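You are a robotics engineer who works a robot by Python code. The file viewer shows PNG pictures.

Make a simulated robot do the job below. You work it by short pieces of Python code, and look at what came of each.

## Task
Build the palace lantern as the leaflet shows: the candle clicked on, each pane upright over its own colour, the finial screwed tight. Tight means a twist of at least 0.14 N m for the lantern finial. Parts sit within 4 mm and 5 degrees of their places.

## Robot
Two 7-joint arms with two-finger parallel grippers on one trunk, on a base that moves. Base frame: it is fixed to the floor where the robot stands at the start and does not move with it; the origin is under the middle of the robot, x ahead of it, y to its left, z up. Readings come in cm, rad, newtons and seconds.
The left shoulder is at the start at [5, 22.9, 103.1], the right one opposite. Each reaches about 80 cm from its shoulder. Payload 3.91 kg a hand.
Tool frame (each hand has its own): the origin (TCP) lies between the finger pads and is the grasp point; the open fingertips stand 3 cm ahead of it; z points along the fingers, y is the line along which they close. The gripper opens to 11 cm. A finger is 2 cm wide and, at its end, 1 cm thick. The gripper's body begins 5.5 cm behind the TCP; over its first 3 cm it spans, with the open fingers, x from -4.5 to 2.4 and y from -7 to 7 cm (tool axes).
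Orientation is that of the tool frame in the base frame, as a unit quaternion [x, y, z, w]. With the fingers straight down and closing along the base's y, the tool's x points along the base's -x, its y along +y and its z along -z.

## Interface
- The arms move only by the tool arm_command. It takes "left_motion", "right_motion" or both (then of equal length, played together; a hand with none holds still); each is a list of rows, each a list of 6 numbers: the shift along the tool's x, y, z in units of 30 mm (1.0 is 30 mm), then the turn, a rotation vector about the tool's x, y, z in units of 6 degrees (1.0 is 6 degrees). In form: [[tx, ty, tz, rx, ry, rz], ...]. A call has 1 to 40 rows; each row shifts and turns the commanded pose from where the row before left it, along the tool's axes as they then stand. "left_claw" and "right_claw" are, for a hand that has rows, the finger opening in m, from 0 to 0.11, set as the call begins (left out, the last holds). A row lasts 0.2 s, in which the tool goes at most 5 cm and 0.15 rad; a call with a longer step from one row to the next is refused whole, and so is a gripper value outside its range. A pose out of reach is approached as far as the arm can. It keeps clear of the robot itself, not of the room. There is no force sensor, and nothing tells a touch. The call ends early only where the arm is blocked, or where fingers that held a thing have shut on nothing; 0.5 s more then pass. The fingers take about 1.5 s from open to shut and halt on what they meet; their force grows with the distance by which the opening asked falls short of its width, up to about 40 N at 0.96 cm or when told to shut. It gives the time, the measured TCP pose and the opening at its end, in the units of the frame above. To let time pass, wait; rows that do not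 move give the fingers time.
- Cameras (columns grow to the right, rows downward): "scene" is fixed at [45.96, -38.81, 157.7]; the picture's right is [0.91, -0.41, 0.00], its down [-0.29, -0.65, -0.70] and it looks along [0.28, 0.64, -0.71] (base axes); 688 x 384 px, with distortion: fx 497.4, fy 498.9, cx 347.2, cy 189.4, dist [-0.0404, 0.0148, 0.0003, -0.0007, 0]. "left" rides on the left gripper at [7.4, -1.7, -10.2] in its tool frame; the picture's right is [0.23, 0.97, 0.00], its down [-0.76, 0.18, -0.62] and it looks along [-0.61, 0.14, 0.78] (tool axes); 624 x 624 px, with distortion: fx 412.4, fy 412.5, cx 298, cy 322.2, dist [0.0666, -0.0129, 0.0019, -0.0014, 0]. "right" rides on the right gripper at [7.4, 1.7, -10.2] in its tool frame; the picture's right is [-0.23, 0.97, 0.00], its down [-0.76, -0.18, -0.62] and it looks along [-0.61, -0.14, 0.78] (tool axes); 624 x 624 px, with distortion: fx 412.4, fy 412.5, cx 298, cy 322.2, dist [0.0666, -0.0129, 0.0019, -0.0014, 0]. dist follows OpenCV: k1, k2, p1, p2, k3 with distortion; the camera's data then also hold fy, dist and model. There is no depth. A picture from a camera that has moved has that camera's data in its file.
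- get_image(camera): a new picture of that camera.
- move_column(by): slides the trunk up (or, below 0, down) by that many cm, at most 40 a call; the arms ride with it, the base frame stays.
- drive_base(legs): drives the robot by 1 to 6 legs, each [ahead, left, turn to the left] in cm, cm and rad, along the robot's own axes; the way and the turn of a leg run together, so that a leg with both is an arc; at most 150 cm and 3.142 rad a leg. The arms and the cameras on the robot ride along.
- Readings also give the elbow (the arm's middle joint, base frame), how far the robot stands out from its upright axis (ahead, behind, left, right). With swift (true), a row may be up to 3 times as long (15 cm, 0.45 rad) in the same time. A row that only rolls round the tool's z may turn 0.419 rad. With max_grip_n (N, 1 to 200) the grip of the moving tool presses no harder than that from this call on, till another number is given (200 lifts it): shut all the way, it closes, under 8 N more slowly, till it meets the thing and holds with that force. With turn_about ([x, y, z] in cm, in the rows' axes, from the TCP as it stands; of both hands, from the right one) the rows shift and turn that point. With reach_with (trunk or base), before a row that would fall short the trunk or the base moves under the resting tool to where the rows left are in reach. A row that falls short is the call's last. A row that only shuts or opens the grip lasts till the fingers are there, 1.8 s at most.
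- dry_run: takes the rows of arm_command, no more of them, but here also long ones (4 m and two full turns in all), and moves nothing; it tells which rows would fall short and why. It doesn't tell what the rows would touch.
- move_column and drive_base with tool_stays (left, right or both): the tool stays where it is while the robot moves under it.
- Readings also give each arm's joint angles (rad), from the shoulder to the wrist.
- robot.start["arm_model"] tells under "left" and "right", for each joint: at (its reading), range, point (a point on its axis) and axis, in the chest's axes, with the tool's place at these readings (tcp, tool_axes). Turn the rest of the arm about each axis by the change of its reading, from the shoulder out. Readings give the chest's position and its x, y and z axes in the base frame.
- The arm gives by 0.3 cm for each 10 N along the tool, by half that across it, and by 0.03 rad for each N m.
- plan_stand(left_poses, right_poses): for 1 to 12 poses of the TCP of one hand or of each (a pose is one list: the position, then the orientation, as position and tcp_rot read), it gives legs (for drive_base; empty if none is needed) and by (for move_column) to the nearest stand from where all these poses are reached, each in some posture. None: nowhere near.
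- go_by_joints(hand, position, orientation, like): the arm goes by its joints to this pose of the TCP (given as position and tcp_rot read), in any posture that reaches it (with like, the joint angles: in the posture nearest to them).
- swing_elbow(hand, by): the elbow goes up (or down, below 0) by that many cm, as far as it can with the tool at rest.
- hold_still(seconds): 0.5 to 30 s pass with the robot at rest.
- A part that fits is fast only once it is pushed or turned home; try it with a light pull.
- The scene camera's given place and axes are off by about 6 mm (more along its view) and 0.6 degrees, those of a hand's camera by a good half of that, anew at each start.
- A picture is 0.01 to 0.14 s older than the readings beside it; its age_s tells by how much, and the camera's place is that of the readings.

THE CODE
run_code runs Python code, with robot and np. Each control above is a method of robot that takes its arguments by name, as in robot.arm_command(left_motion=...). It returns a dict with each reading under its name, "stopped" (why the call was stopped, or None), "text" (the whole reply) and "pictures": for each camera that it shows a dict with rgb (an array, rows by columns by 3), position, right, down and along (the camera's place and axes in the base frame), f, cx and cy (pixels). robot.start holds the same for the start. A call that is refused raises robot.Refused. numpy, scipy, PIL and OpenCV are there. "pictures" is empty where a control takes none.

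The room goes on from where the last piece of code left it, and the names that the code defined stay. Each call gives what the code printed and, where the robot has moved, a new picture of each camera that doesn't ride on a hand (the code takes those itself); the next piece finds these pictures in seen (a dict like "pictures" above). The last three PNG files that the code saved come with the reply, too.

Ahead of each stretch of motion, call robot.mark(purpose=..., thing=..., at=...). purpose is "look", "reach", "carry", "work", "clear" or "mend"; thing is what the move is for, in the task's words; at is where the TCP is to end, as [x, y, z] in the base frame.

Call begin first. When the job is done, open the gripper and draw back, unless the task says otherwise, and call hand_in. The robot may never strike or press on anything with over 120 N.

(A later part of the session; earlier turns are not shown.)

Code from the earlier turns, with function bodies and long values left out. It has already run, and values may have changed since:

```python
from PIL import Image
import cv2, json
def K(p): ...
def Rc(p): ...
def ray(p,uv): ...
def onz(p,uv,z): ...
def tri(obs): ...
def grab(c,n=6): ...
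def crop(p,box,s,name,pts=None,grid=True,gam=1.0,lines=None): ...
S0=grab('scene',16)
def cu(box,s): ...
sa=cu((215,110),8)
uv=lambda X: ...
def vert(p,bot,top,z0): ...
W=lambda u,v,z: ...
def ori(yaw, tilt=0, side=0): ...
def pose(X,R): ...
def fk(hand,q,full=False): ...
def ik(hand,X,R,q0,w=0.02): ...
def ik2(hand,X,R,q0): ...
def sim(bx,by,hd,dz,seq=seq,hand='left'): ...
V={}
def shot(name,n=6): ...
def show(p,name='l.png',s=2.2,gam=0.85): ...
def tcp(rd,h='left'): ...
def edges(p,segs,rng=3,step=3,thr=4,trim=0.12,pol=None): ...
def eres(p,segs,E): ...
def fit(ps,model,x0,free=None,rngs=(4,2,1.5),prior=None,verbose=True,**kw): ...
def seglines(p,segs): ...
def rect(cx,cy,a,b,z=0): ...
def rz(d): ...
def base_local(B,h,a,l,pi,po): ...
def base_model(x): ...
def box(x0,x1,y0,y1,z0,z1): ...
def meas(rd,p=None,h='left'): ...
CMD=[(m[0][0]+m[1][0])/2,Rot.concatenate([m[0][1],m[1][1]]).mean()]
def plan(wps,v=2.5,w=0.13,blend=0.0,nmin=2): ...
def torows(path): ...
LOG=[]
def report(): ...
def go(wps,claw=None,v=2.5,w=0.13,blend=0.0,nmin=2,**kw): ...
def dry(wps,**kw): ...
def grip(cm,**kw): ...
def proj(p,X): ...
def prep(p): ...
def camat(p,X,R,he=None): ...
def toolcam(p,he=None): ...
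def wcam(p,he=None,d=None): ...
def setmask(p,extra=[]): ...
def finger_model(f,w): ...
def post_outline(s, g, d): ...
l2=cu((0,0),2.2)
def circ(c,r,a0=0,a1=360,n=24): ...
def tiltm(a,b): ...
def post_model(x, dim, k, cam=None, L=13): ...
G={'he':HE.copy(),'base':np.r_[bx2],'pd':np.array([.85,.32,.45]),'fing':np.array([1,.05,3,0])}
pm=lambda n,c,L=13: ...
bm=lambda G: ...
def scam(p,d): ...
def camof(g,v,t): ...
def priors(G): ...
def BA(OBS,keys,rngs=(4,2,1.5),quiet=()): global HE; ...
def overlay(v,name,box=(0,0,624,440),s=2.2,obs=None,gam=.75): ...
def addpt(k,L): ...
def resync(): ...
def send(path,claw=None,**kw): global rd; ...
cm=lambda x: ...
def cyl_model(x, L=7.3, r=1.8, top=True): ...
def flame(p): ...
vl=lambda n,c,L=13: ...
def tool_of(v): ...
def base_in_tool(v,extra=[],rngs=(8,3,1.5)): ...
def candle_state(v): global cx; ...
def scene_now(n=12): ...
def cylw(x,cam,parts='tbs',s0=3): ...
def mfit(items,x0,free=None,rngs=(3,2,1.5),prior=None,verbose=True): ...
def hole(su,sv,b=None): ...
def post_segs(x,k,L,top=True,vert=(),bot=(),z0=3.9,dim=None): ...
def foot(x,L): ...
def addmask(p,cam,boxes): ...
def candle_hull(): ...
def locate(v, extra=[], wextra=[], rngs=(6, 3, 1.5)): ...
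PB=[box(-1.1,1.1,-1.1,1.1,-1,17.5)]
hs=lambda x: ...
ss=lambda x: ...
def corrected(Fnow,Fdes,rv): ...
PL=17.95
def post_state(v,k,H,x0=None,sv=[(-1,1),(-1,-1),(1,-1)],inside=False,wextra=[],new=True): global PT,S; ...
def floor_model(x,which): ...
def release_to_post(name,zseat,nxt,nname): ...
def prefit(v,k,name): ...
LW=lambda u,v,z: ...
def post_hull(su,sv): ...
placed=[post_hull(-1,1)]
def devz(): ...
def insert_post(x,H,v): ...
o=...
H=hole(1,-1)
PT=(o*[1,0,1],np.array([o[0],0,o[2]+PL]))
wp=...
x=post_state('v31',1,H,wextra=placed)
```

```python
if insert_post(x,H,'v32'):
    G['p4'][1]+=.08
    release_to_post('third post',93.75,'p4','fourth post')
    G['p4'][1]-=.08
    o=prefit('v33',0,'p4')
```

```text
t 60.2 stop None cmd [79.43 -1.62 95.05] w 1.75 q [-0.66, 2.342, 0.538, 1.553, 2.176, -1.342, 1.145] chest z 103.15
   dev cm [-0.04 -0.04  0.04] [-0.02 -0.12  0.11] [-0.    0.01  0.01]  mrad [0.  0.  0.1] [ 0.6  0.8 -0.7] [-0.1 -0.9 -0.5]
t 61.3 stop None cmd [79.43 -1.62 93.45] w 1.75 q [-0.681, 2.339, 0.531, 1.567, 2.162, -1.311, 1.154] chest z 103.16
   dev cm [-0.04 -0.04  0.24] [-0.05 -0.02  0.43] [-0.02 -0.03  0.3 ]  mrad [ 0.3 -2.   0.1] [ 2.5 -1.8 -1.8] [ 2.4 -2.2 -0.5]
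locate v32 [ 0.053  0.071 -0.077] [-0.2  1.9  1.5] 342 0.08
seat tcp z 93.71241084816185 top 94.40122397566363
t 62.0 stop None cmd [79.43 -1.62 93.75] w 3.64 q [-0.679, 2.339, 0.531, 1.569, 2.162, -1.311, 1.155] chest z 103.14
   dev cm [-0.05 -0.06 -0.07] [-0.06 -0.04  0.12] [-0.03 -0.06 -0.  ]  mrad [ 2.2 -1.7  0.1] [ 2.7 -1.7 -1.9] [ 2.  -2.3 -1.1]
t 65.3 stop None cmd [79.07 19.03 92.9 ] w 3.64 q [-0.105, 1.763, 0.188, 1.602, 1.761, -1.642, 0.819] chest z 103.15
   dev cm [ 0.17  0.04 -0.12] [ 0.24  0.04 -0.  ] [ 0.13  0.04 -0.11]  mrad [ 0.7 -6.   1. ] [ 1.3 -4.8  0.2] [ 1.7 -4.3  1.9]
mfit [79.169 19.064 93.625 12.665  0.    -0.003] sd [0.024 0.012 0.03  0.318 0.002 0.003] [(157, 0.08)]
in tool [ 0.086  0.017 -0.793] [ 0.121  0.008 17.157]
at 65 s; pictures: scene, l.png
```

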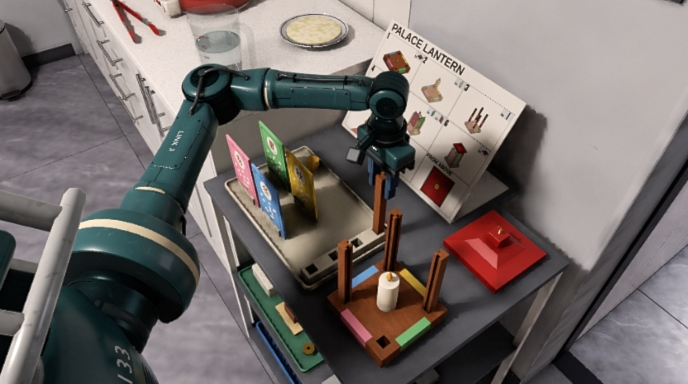

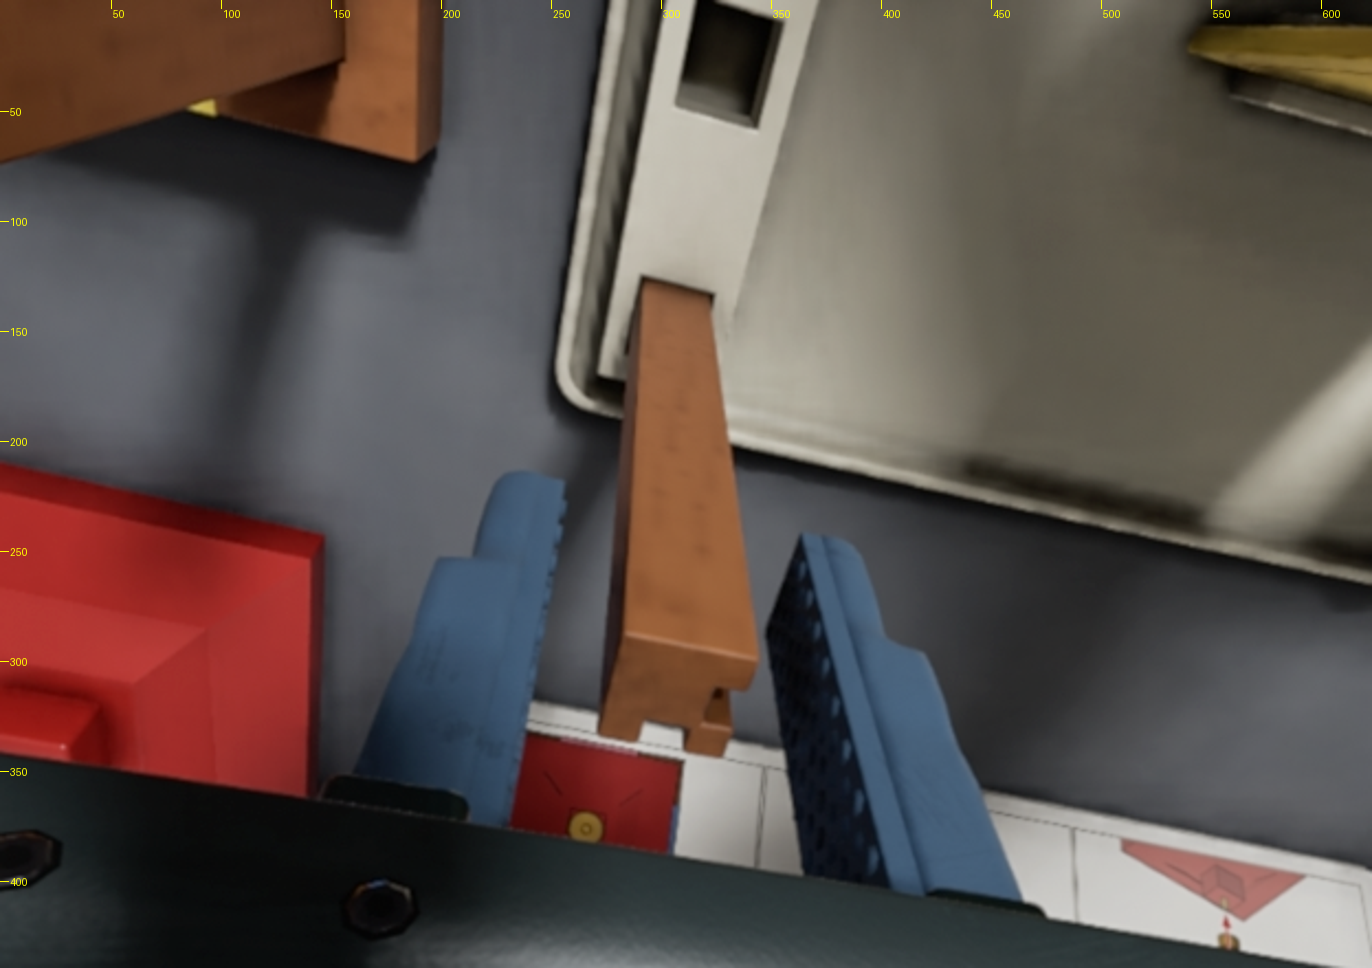

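```python
placed.append(post_hull(1,-1))
grip(0);H=hole(-1,-1);PT=(o*[1,0,1],np.array([o[0],0,o[2]+PL]))
robot.mark(purpose='carry',thing='fourth post',at=[float(H[0]),float(H[1]),93.7])
wp=[([CMD[0][0],CMD[0][1],98.7],None),(LW(-8,11.5,98.9),None),(LW(-10.6,7,98.9),None),(LW(-10.3,2,98.7),ori(14.7)),([H[0]+.13,H[1],97.8],None),([H[0]+.13,H[1],96.1],None)]
dry(wp,v=2.5,blend=.8)
go(wp,v=2.5,blend=.8)
x=post_state('v34',0,H,wextra=placed);show(V['v34'])
```

```text
t 66.2 stop None cmd [79.07 19.03 92.9 ] w 1.78 q [-0.105, 1.763, 0.188, 1.604, 1.761, -1.642, 0.819] chest z 103.15
   dev cm [ 0.17  0.04 -0.12] [ 0.24  0.04 -0.01] [ 0.09 -0.01 -0.12]  mrad [-1.3 -6.2  1. ] [ 1.2 -4.8  0.1] [ 2.1 -4.1 -0.1]
every row is in reach
t 70.6 stop None cmd [68.87 -4.35 96.1 ] w 1.73 q [-0.466, 2.334, 0.543, 1.948, 2.183, -1.292, 1.457] chest z 103.13
   dev cm [-0.09 -0.07  0.02] [-0.16 -0.08 -0.02] [-0.12 -0.04 -0.07]  mrad [ 0.5 -4.   2.1] [ 1.6 -2.7  0.5] [ 0.8 -3.2  0.5]
locate v34 [ 0.081  0.103 -0.063] [-1.2  0.5  0.5] 254 0.12
mfit [68.753 -4.319 96.789 13.461 -0.004  0.005] sd [0.037 0.021 0.049 0.49  0.001 0.002] [(94, 0.1), (37, 0.11)]
foot-hole [-0.079 -0.045  0.62 ] uv [-0.088 -0.023  0.62 ] in tool [ 0.064  0.009 -0.776] [ 0.218 -0.024 17.174]
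at 71 s; pictures: scene, a.png, l.png
```

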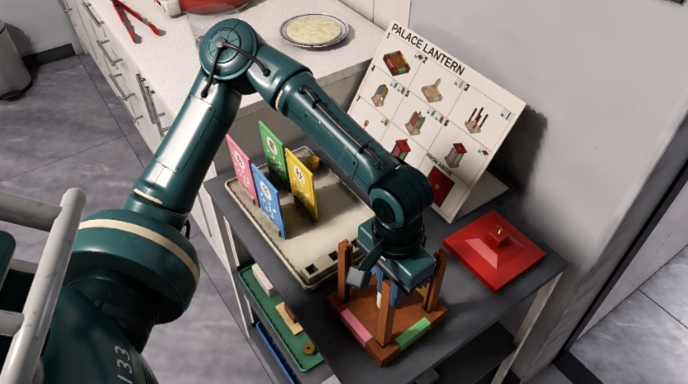

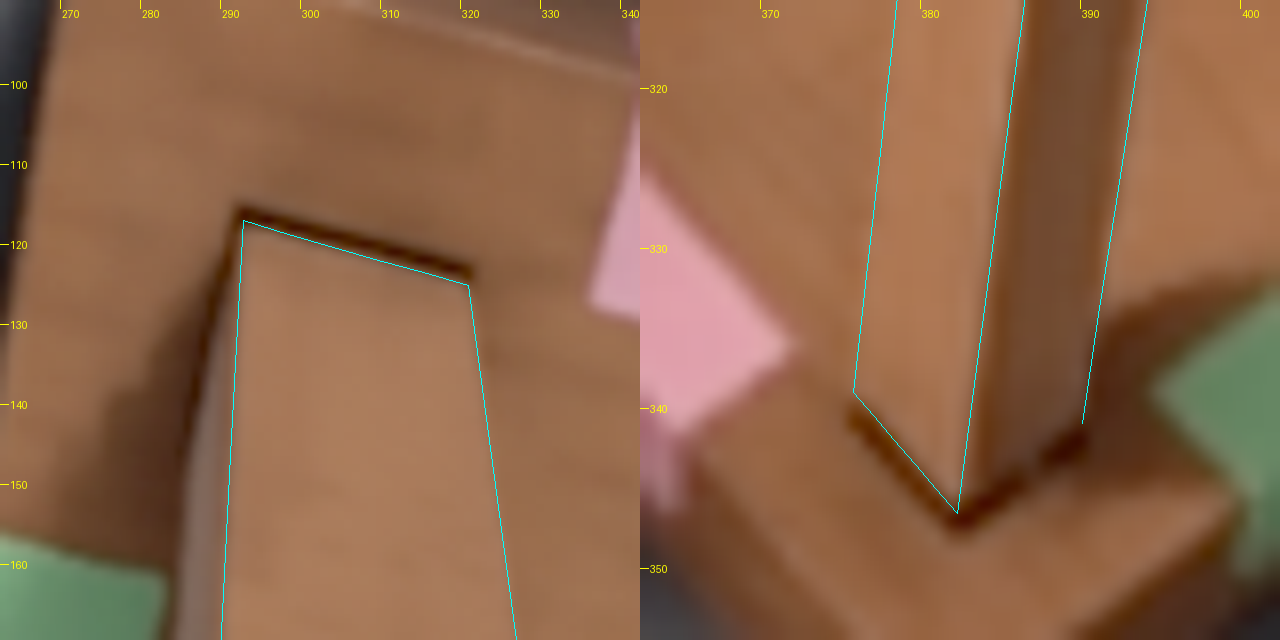

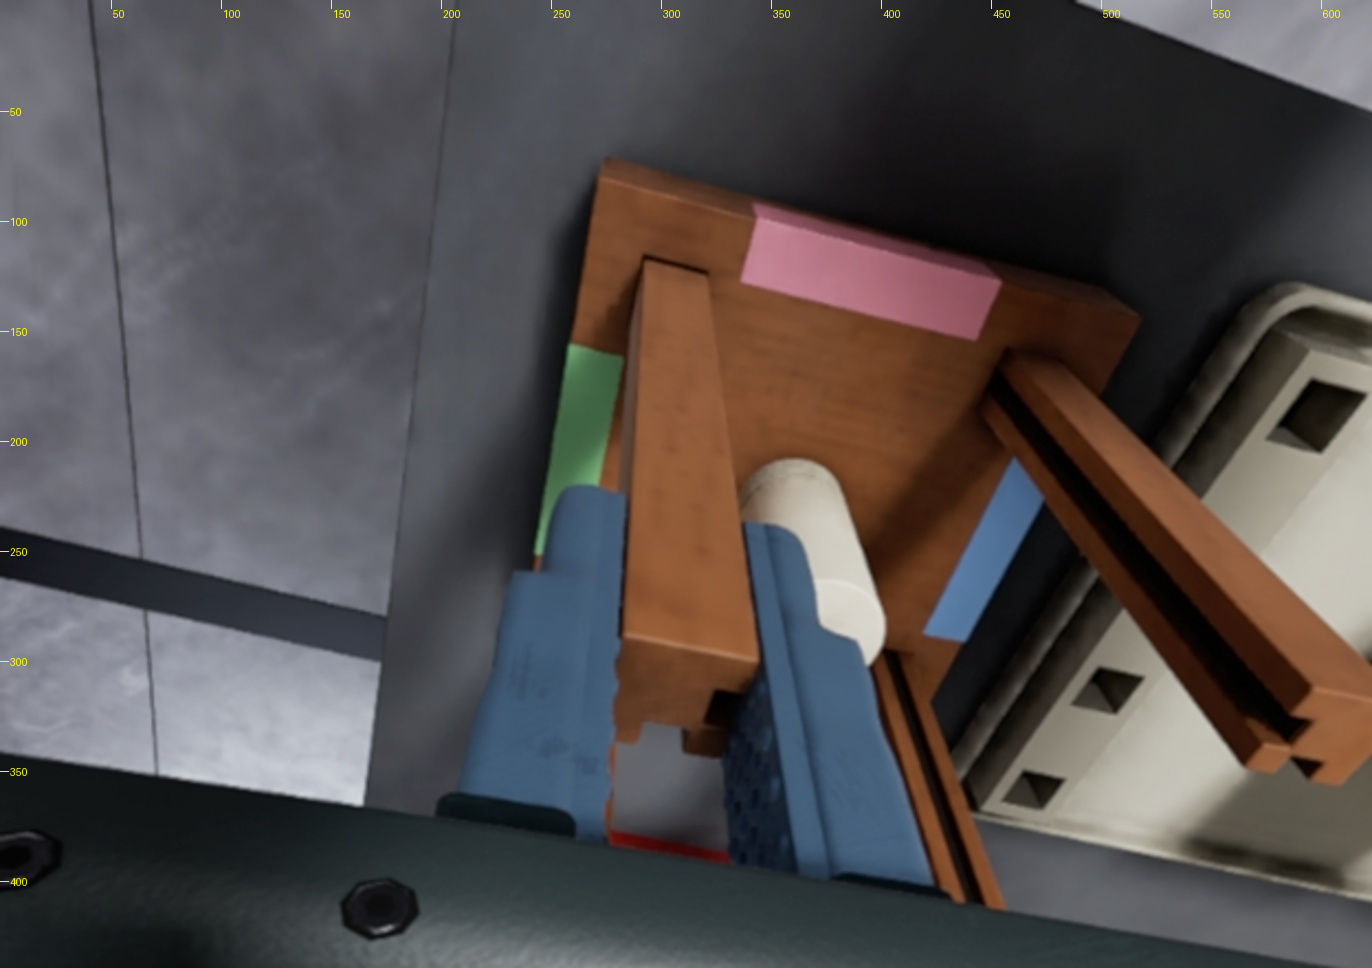

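```python
ok=insert_post(x,H,'v35');print(ok)
placed.append(post_hull(-1,-1))
# pane: top centre, yaw of its normal, tilt x, tilt y ; dims: half thickness, half width, height
def pane_corners(x,d):
    c=np.array([[a*d[0],b*d[1],-e*d[2]] for a in(-1,1) for b in(-1,1) for e in(0,1)]);R=tiltm(x[4],x[5])@rz(x[3]);return c@R.T+x[:3],R
def pane_vis(x,d,cam,sil=True,bottom=False):
    c,R=pane_corners(x,d);C=R.T@(cam['position']-x[:3])
    vis={(0,0):C[0]<-d[0],(0,1):C[0]>d[0],(1,0):C[1]<-d[1],(1,1):C[1]>d[1],(2,0):C[2]>0,(2,1):False};out=[]
    for i in range(8):
        for ax in range(3):
            bits=[i>>2&1,i>>1&1,i&1]
            if bits[ax]:continue
            n=sum(int(vis[o,bits[o]]) for o in range(3) if o!=ax)
            if ax!=2 and bits[2] and not bottom:continue
            if n==1 or (n==2 and not sil):out.append((i,i+(4>>ax)))
    return np.array(out)
def pane_item(cam,x0,d0,get,**kw):
    idx=pane_vis(x0,d0,cam,**kw);return (cam,lambda y:pane_corners(*get(y))[0][idx])
s0=scam(S0,G['scene']);PN={}
tops={'pink':[sa(95,198),sa(272,398)],'blue':[sa(300,432),sa(500,658)],'green':[sa(357,88),sa(542,277)],'yellow':[sa(570,308),sa(776,520)]}
for k,t in tops.items():
    c=onz(s0,t,90.3);PN[k]=np.r_[c.mean(0),12.8,0,0];print(k,c.mean(0),np.linalg.norm(c[0]-c[1]))
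print(tri([(wcam(V['v27']),l2(1217,787)),(wcam(V['v2']),l2(1193,603))]),tri([(wcam(V['v18']),l2(1286,684)),(s0,sa(497,663))]))
```

```text
t 71.9 stop None cmd [68.95 -4.3  94.93] w 1.73 q [-0.487, 2.334, 0.532, 1.957, 2.164, -1.264, 1.463] chest z 103.12
   dev cm [-0.2  -0.12 -0.07] [-0.14 -0.12  0.  ] [-0.08 -0.07 -0.06]  mrad [ 0.5 -4.   2.1] [ 0.6 -3.   0.7] [ 2.8 -3.4  0.6]
t 72.8 stop None cmd [68.95 -4.3  93.33] w 1.73 q [-0.506, 2.332, 0.52, 1.972, 2.142, -1.232, 1.471] chest z 103.14
   dev cm [-0.19 -0.01  0.29] [-0.27  0.    0.48] [-0.15 -0.04  0.38]  mrad [ 0.8 -5.9  2.1] [ 4.  -3.2 -0.3] [ 2.4 -5.5 -2.1]
locate v35 [ 0.156  0.048 -0.029] [-1.8  0.9  0.8] 261 0.12
seat tcp z 93.69603258237815 top 94.47176862673562
True
pink [56.688 41.774 90.3  ] 9.84369903048327
blue [59.22  30.706 90.3  ] 9.782207824739082
green [64.511 43.581 90.3  ] 9.876487040258441
yellow [66.975 32.544 90.3  ] 9.763611043972972
(array([67.661, 27.221, 90.742]), [array([-1.5,  0.1]), array([ 0.9, -0.2])]) (array([60.464, 27.277, 88.843]), [array([-2.4,  0.2]), array([-0.4, -0.2])])
at 73 s; pictures: scene
```

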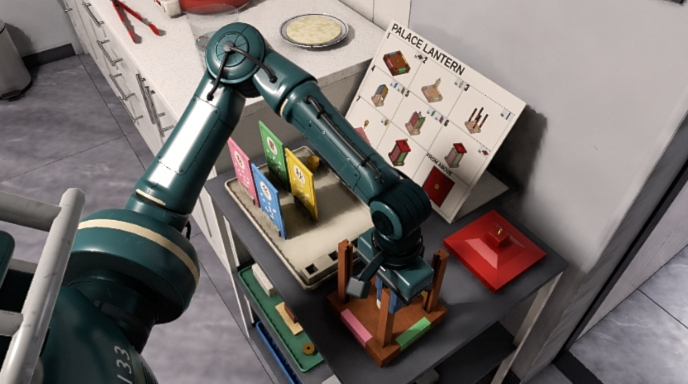

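```python
robot.mark(purpose='clear',thing='fourth post',at=[68.8,-4.3,100.0])
c=np.r_[CMD[0][:2]-[.07,0],93.72];send([(c,CMD[1])]*3,claw=3.6)
b=PN['blue'];robot.mark(purpose='reach',thing='blue pane',at=[float(b[0]),float(b[1]),90.0])
wp=[([c[0],c[1],100.3],None),([b[0]+2,b[1]-8,100],ori(95)),([b[0],b[1],97],ori(102.8))]
dry(wp+[([b[0],b[1],90],None)],v=3,blend=.8)
go(wp,v=3,blend=.8)
p=shot('v36');show(p);setmask(p)
```

```text
t 73.6 stop None cmd [68.88 -4.3  93.72] w 3.67 q [-0.504, 2.33, 0.52, 1.972, 2.145, -1.232, 1.471] chest z 103.09
   dev cm [-0.13 -0.04 -0.13] [-0.13 -0.04  0.02] [ 0.08  0.01 -0.04]  mrad [ 0.3 -2.   0.1] [ 0.9 -1.3 -0.6] [-1.  -2.8 -0.2]
every row is in reach
t 77.7 stop None cmd [59.22 30.71 97.  ] w 3.67 q [1.108, 2.419, -1.004, 2.08, 1.99, -1.607, 2.084] chest z 103.11
   dev cm [-0.02  0.05 -0.17] [-0.11  0.17 -0.13] [-0.11  0.11 -0.07]  mrad [-1.2 -1.6 -3.7] [-2.9 -2.8 -4.3] [-2.3 -2.1 -5.3]
at 78 s; pictures: scene, l.png
```

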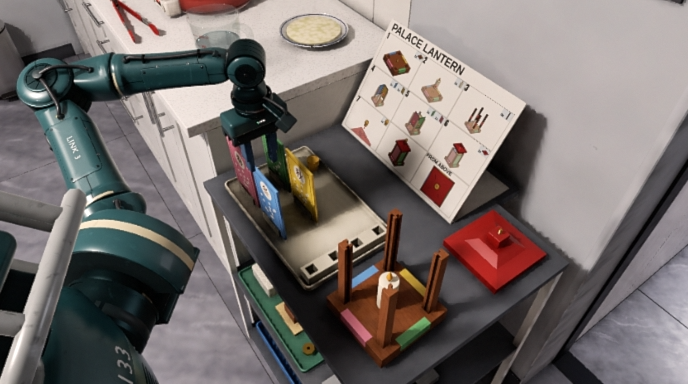

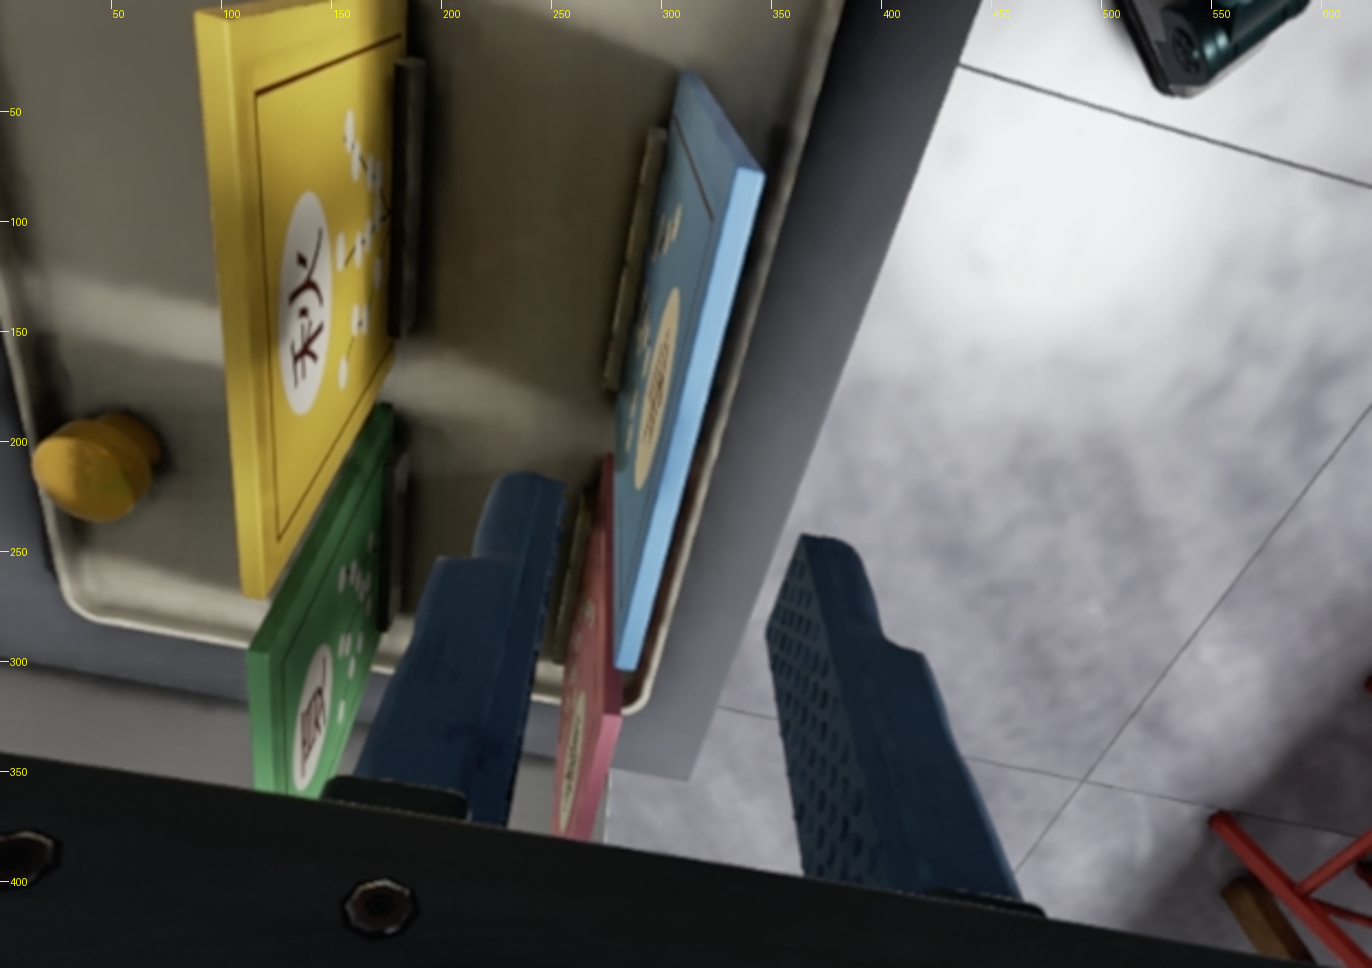

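```python
h36=wcam(V['v36']);PDm=np.array([.25,4.92,14.7])
c=onz(h36,[l2(751,172),l2(626,669)],90.4);print(c.mean(0),np.linalg.norm(c[0]-c[1]));PN['blue'][:3]=c.mean(0)
c=onz(h36,[l2(210,14),l2(255,597)],90.4);print(c.mean(0),np.linalg.norm(c[0]-c[1]));PN['yellow'][:3]=c.mean(0)
for v in('v18','v27','v2','v6'):setmask(V[v])
gb=lambda y:(y[:6],y[12:15]);gy=lambda y:(y[6:12],y[12:15])
items=[pane_item(h36,PN['blue'],PDm,gb,sil=False),pane_item(h36,PN['yellow'],PDm,gy),pane_item(wcam(V['v18']),PN['blue'],PDm,gb),pane_item(wcam(V['v27']),PN['yellow'],PDm,gy),pane_item(wcam(V['v2']),PN['yellow'],PDm,gy),pane_item(s0,PN['blue'],PDm,gb),pane_item(s0,PN['yellow'],PDm,gy)]
bt=lambda g:(lambda y:pane_corners(*g(y))[0][[[1,5]]])
items+=[(h36,bt(gb)),(wcam(V['v18']),bt(gb)),(wcam(V['v27']),bt(gb))]
y=mfit(items,np.r_[PN['blue'],PN['yellow'],PDm],rngs=(5,3,1.5),prior=lambda y:np.array([(y[2]-y[8])/.01]))
PN['blue'],PN['yellow'],PDm=y[:6],y[6:12],y[12:]
for k in('pink','green'):
    PN[k][2]=y[2];g=lambda y:(y,PDm)
    PN[k]=mfit([pane_item(h36,PN[k],PDm,g),pane_item(s0,PN[k],PDm,g)],PN[k],free=[0,1,3],rngs=(3,2,1.5))
crop(h36,(0,0,400,400),3,'a.png',lines=sum([seglines(h36,pane_corners(PN[k],PDm)[0][pane_vis(PN[k],PDm,h36,sil=False,bottom=True)]) for k in PN],[]))
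def rectify(cam,x,side):
    R=tiltm(x[4],x[5])@rz(x[3]);a,b=np.meshgrid(np.linspace(-5,5,400)*side,np.linspace(0,-14.7,588))
    uvv=proj(cam,np.c_[np.full(a.size,side*.25),a.ravel(),b.ravel()]@R.T+x[:3]).reshape(*a.shape,2).astype(np.float32)
    return cv2.remap(cam['rgb'],uvv[...,0],uvv[...,1],cv2.INTER_CUBIC)
Image.fromarray(np.hstack([rectify(h36,PN['yellow'],-1),rectify(wcam(V['v6']),PN['yellow'],1),rectify(h36,PN['blue'],1)])).save('b.png')
```

```text
[59.06 30.68 90.4 ] 9.929758497152566
[66.912 32.425 90.4  ] 9.895092339137024
mfit [59.08  30.617 90.512 12.802  0.013 -0.007 66.939 32.173 90.513 12.614 -0.011  0.007  0.224  4.929 14.943] sd [0.006 0.016 0.021 0.057 0.002 0.001 0.009 0.033 0.021 0.184 0.008 0.003 0.002 0.014 0.089] [(152, 0.06), (73, 0.13), (21, 0.28), (50, 0.2), (54, 0.3), (32, 0.56), (29, 0.47), (1, 0.24), (3, 0.24), (1, 0.14)]
mfit [56.617 41.512 90.512 12.787  0.     0.   ] sd [0.025 0.081 0.173] [(45, 0.46), (34, 0.2)]
mfit [64.454 43.199 90.512 12.332  0.     0.   ] sd [0.029 0.053 0.463] [(29, 0.4), (33, 0.32)]
at 78 s; pictures: a.png, b.png
```

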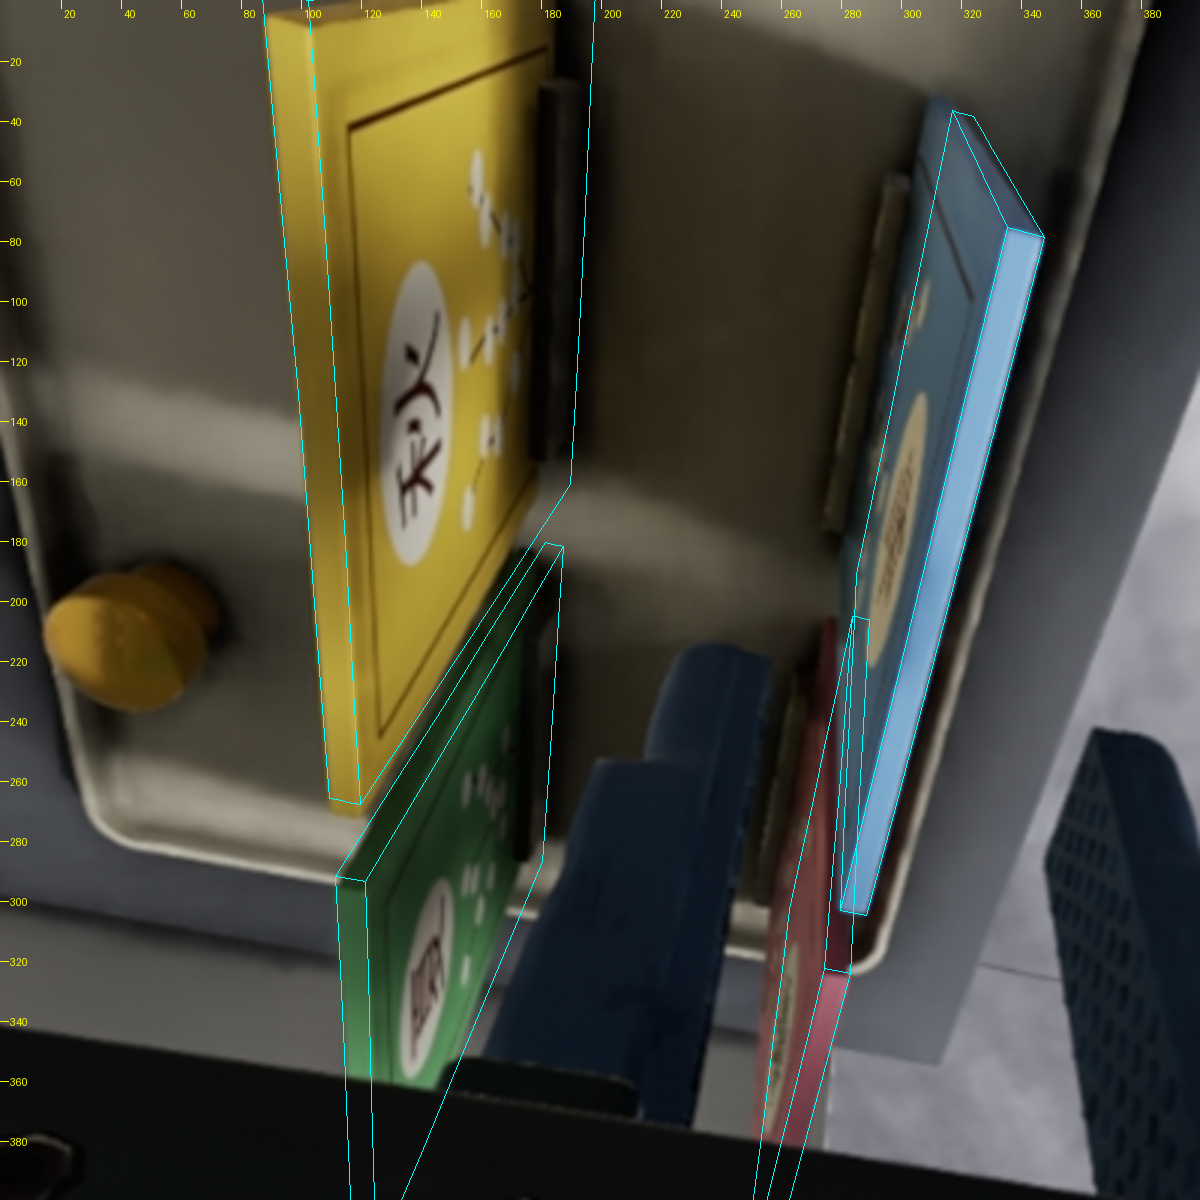

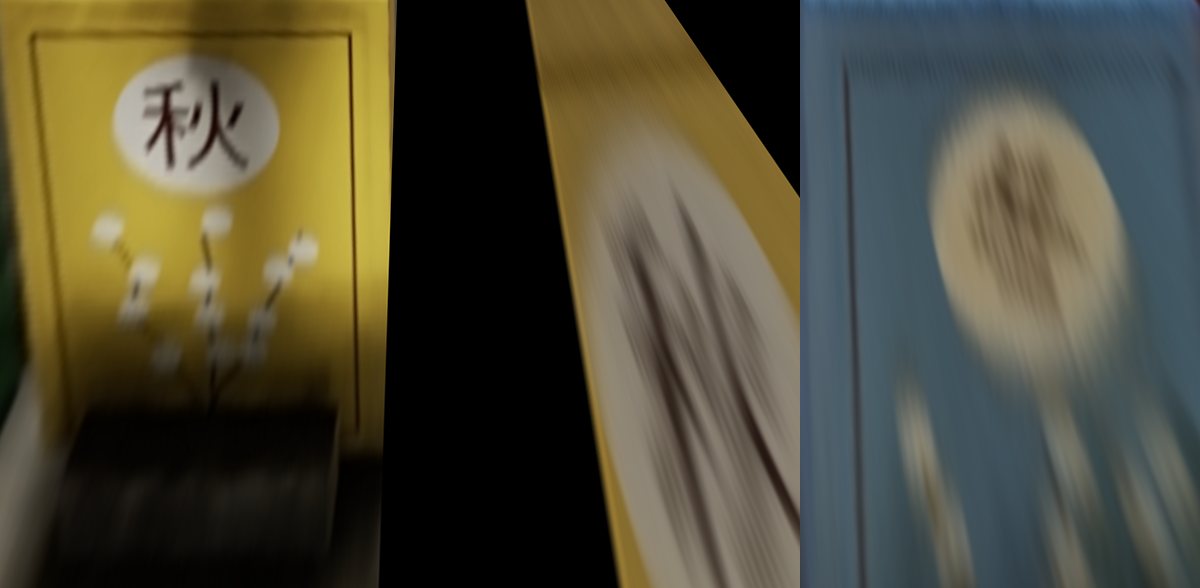

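```python
tv=(rz(12.8)@[0,-.042,0])[:2]
PN['yellow'][:2]=[66.91,32.4]
for k in PN:PN[k][4:]=tv
def pvs(x,d,cam,**kw): return pane_corners(x,d)[0][pane_vis(x,d,cam,**kw)]
items=[pane_item(h36,PN['blue'],PDm,gb,sil=False),pane_item(h36,PN['yellow'],PDm,gy),pane_item(wcam(V['v18']),PN['blue'],PDm,gb),pane_item(wcam(V['v27']),PN['yellow'],PDm,gy),pane_item(wcam(V['v2']),PN['yellow'],PDm,gy),pane_item(s0,PN['blue'],PDm,gb),pane_item(s0,PN['yellow'],PDm,gy)]
items+=[(h36,bt(gb)),(wcam(V['v18']),bt(gb)),(wcam(V['v27']),bt(gb))]
y=mfit(items,np.r_[PN['blue'],PN['yellow'],PDm],rngs=(4,3,1.5),prior=lambda y:np.array([(y[2]-y[8])/.01,(y[4]*.975+y[5]*.22)/.001,(y[10]*.975+y[11]*.22)/.001]))
PN['blue'],PN['yellow'],PDm=y[:6],y[6:12],y[12:]
for k in('pink','green'):
    PN[k][2]=y[2];PN[k][4:]=y[4:6];g=lambda y:(y,PDm)
    PN[k]=mfit([pane_item(h36,PN[k],PDm,g),pane_item(s0,PN[k],PDm,g)],PN[k],free=[0,1,3],rngs=(3,2,1.5))
crop(h36,(0,0,400,400),3,'a.png',lines=sum([seglines(h36,pvs(PN[k],PDm,h36,sil=False,bottom=True)) for k in PN],[]))
for k in PN:print(k,foot(PN[k],PDm[2]))
print(tool_of('v36')[0])
```

```text
mfit [59.056 30.708 90.477 12.862  0.01  -0.044 66.884 32.449 90.477 12.294 -0.015 -0.035  0.226  5.018 15.058] sd [0.006 0.016 0.028 0.043 0.001 0.001 0.008 0.027 0.027 0.116 0.005 0.002 0.002 0.015 0.065] [(192, 0.08), (105, 0.08), (71, 0.16), (98, 0.15), (96, 0.16), (28, 0.37), (44, 0.2), (3, 0.25), (3, 0.25), (3, 0.23)]
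mfit [56.609 41.492 90.477 12.67   0.01  -0.044] sd [0.022 0.06  0.103] [(56, 0.17), (31, 0.2)]
mfit [64.412 43.244 90.477 13.106  0.01  -0.044] sd [0.016 0.033 0.24 ] [(59, 0.2), (46, 0.16)]
pink [57.268 41.643 75.434]
blue [59.715 30.858 75.434]
green [65.072 43.395 75.434]
yellow [67.417 32.219 75.43 ]
[59.138 30.828 96.877]
at 78 s; pictures: a.png
```

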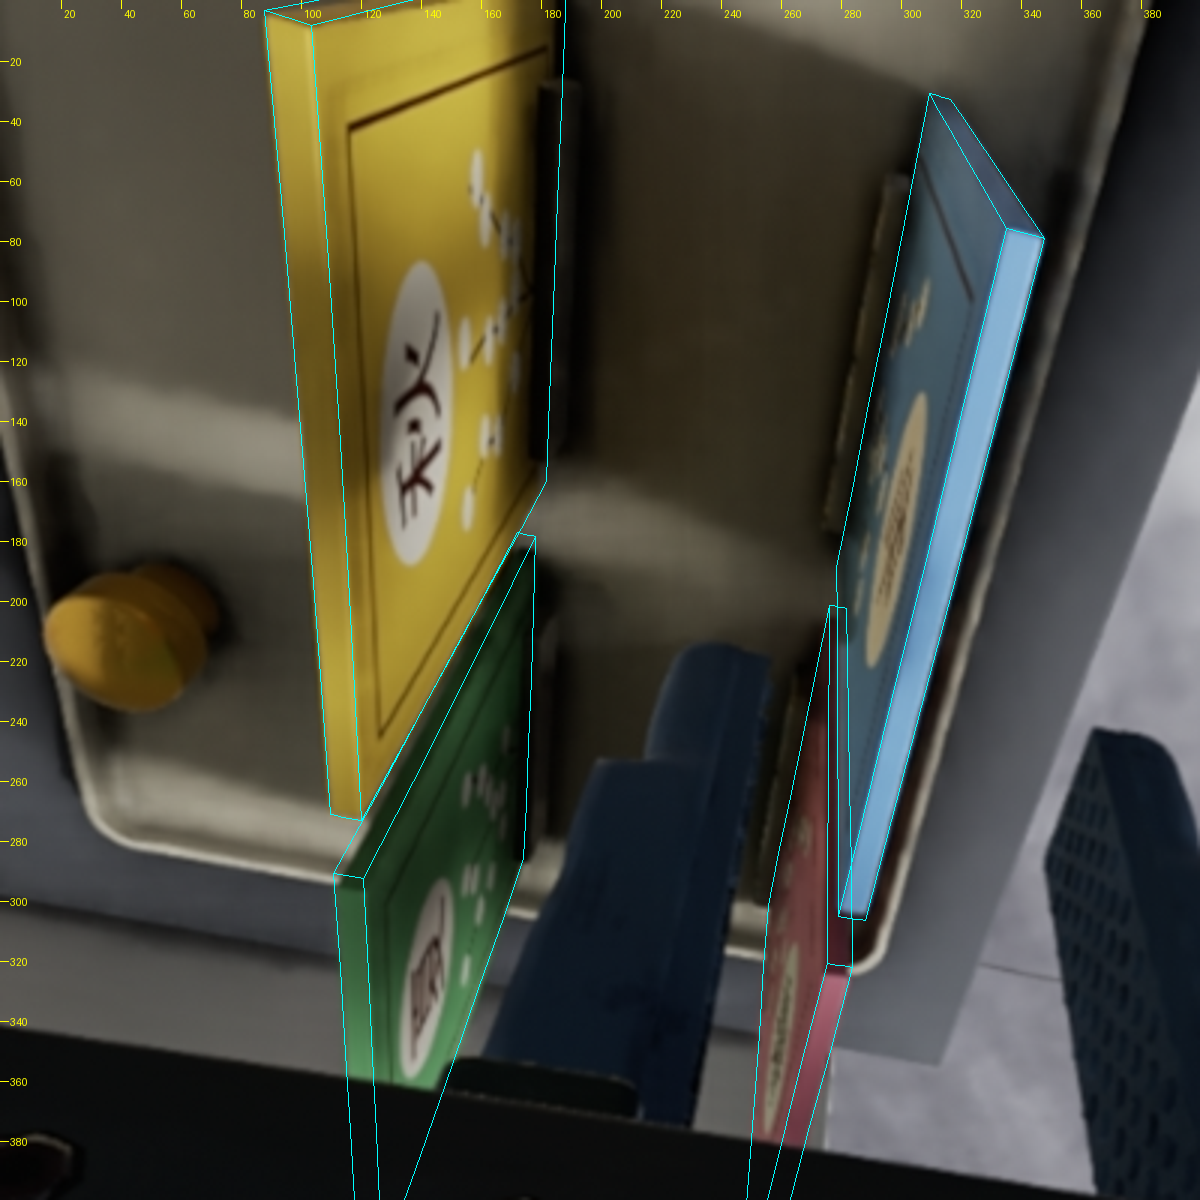

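```python
g=np.array([59.70,30.78,89.9])
dry([(g,None),(g+[0,0,6],None),(LW(-2,16,110),ori(30)),(LW(0,5.49,111),ori(14.7)),(LW(0,5.49,92.4),None)],v=4)
go([(g,ori(102.9))],v=2.5)
p=shot('v37');show(p);setmask(p);h=wcam(p)
y=mfit([pane_item(h,PN['blue'],PDm,lambda y:(y[:6],y[6:]),sil=False),(h,bt(lambda y:(y[:6],y[6:]))),pane_item(h36,PN['blue'],PDm,lambda y:(y[:6],y[6:]),sil=False)],np.r_[PN['blue'],PDm],rngs=(6,3,1.5))
X,R=tool_of('v37');print(R.T@(y[:3]-X),R.T@(foot(y,y[8])-X))
```

```text
every row is in reach
t 79.0 stop None cmd [59.7  30.78 89.9 ] w 3.67 q [1.117, 2.384, -1.229, 2.142, 1.857, -1.412, 2.114] chest z 103.12
   dev cm [ 0.05  0.12 -0.24] [ 0.01 -0.01  0.03] [-0.06  0.03 -0.04]  mrad [-2.8 -0.3  3. ] [-2.8 -0.8 -0.2] [-1.7 -0.3 -0.7]
mfit [      59.034       30.704       90.3         12.804        0.011       -0.042        0.223        5.013 97449617.793] sd [0.011 0.026 0.034 0.152 0.026 0.108 0.006 0.034 0.   ] [(85, 0.39), (127, 0.12)]
[-0.036  0.677 -0.469] [ -396801.607 -4252044.386 97355999.189]
at 79 s; pictures: scene, l.png
```

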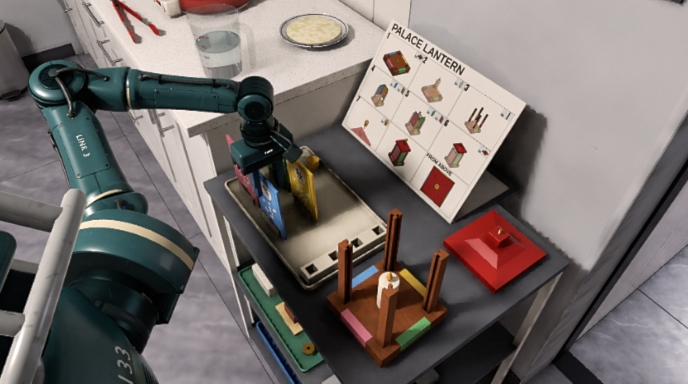

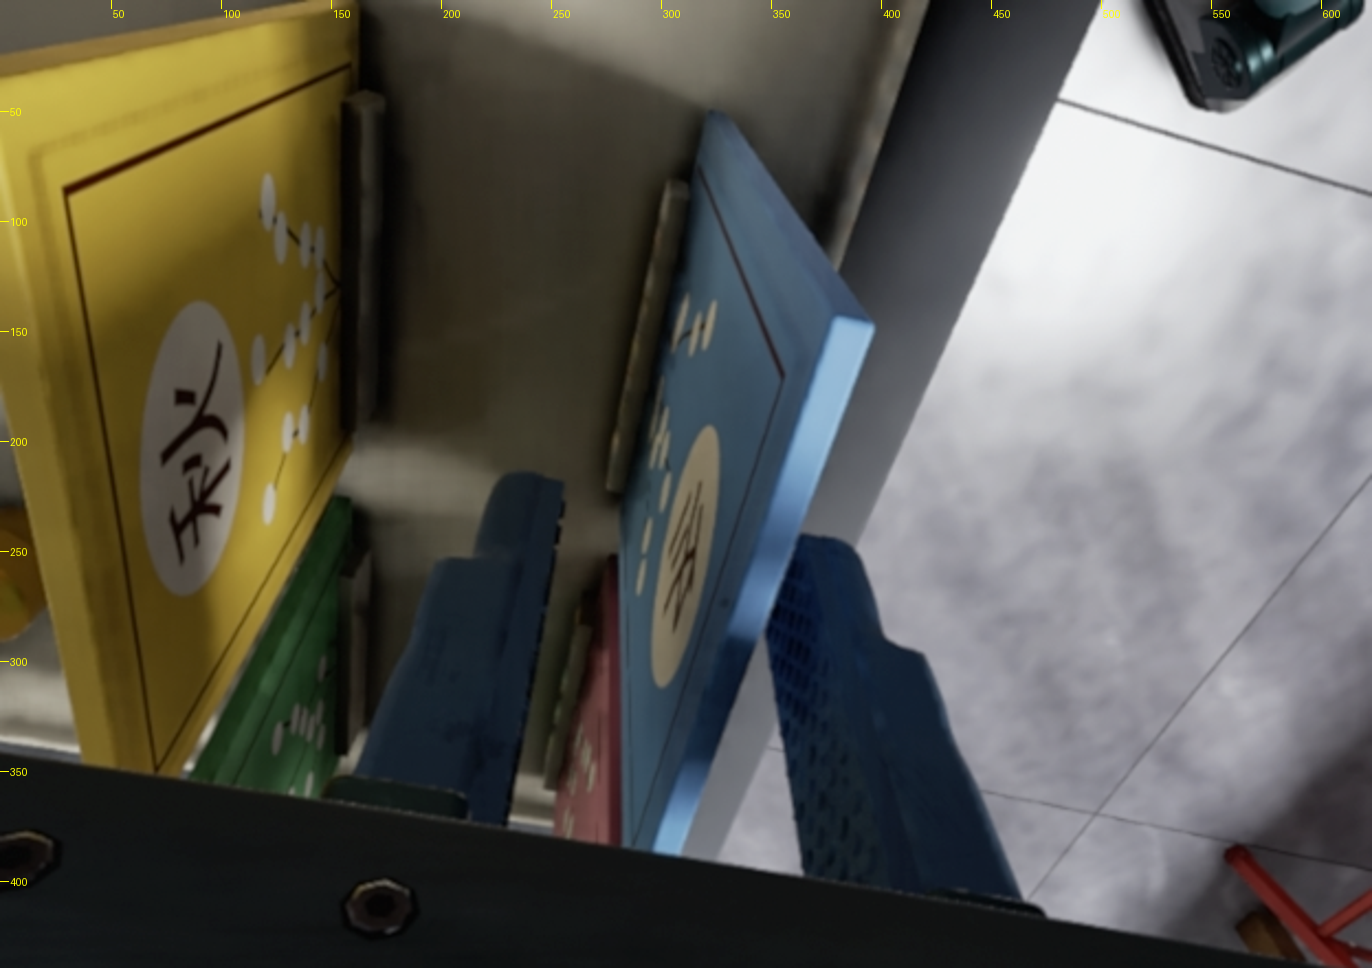

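```python
grip(0);shot('v38')
T=LW(0,5.49,92.5);robot.mark(purpose='carry',thing='blue pane',at=T.round(2).tolist())
go([(g+[0,0,6],None),(LW(-2,15,110),ori(30)),(LW(0,5.49,110.4),ori(14.7))],v=2.4,blend=1)
p=shot('v39');show(p);S=scene_now();crop(S,(320,130,460,300),7,'a.png',gam=.7)
```

```text
t 80.0 stop None cmd [59.7  30.78 89.9 ] w 0.41 q [1.117, 2.384, -1.229, 2.142, 1.857, -1.412, 2.114] chest z 103.12
   dev cm [ 0.04  0.13 -0.23] [ 0.01 -0.01  0.04] [-0.06  0.03 -0.04]  mrad [-2.8 -0.3  3. ] [-2.7 -1.4 -0.3] [-1.7 -0.3 -0.7]
t 84.1 stop None cmd [ 71.27   7.66 110.4 ] w 0.41 q [-0.035, 2.278, 0.318, 1.663, 2.307, -1.714, 1.061] chest z 103.19
   dev cm [-0.1  -0.04 -0.16] [-0.13  0.1  -0.11] [-0.1   0.03 -0.04]  mrad [ 0.   0.  -1.9] [-0.3  2.6 -2.6] [-0.2 -1.5 -1.6]
at 84 s; pictures: scene, l.png, a.png
```

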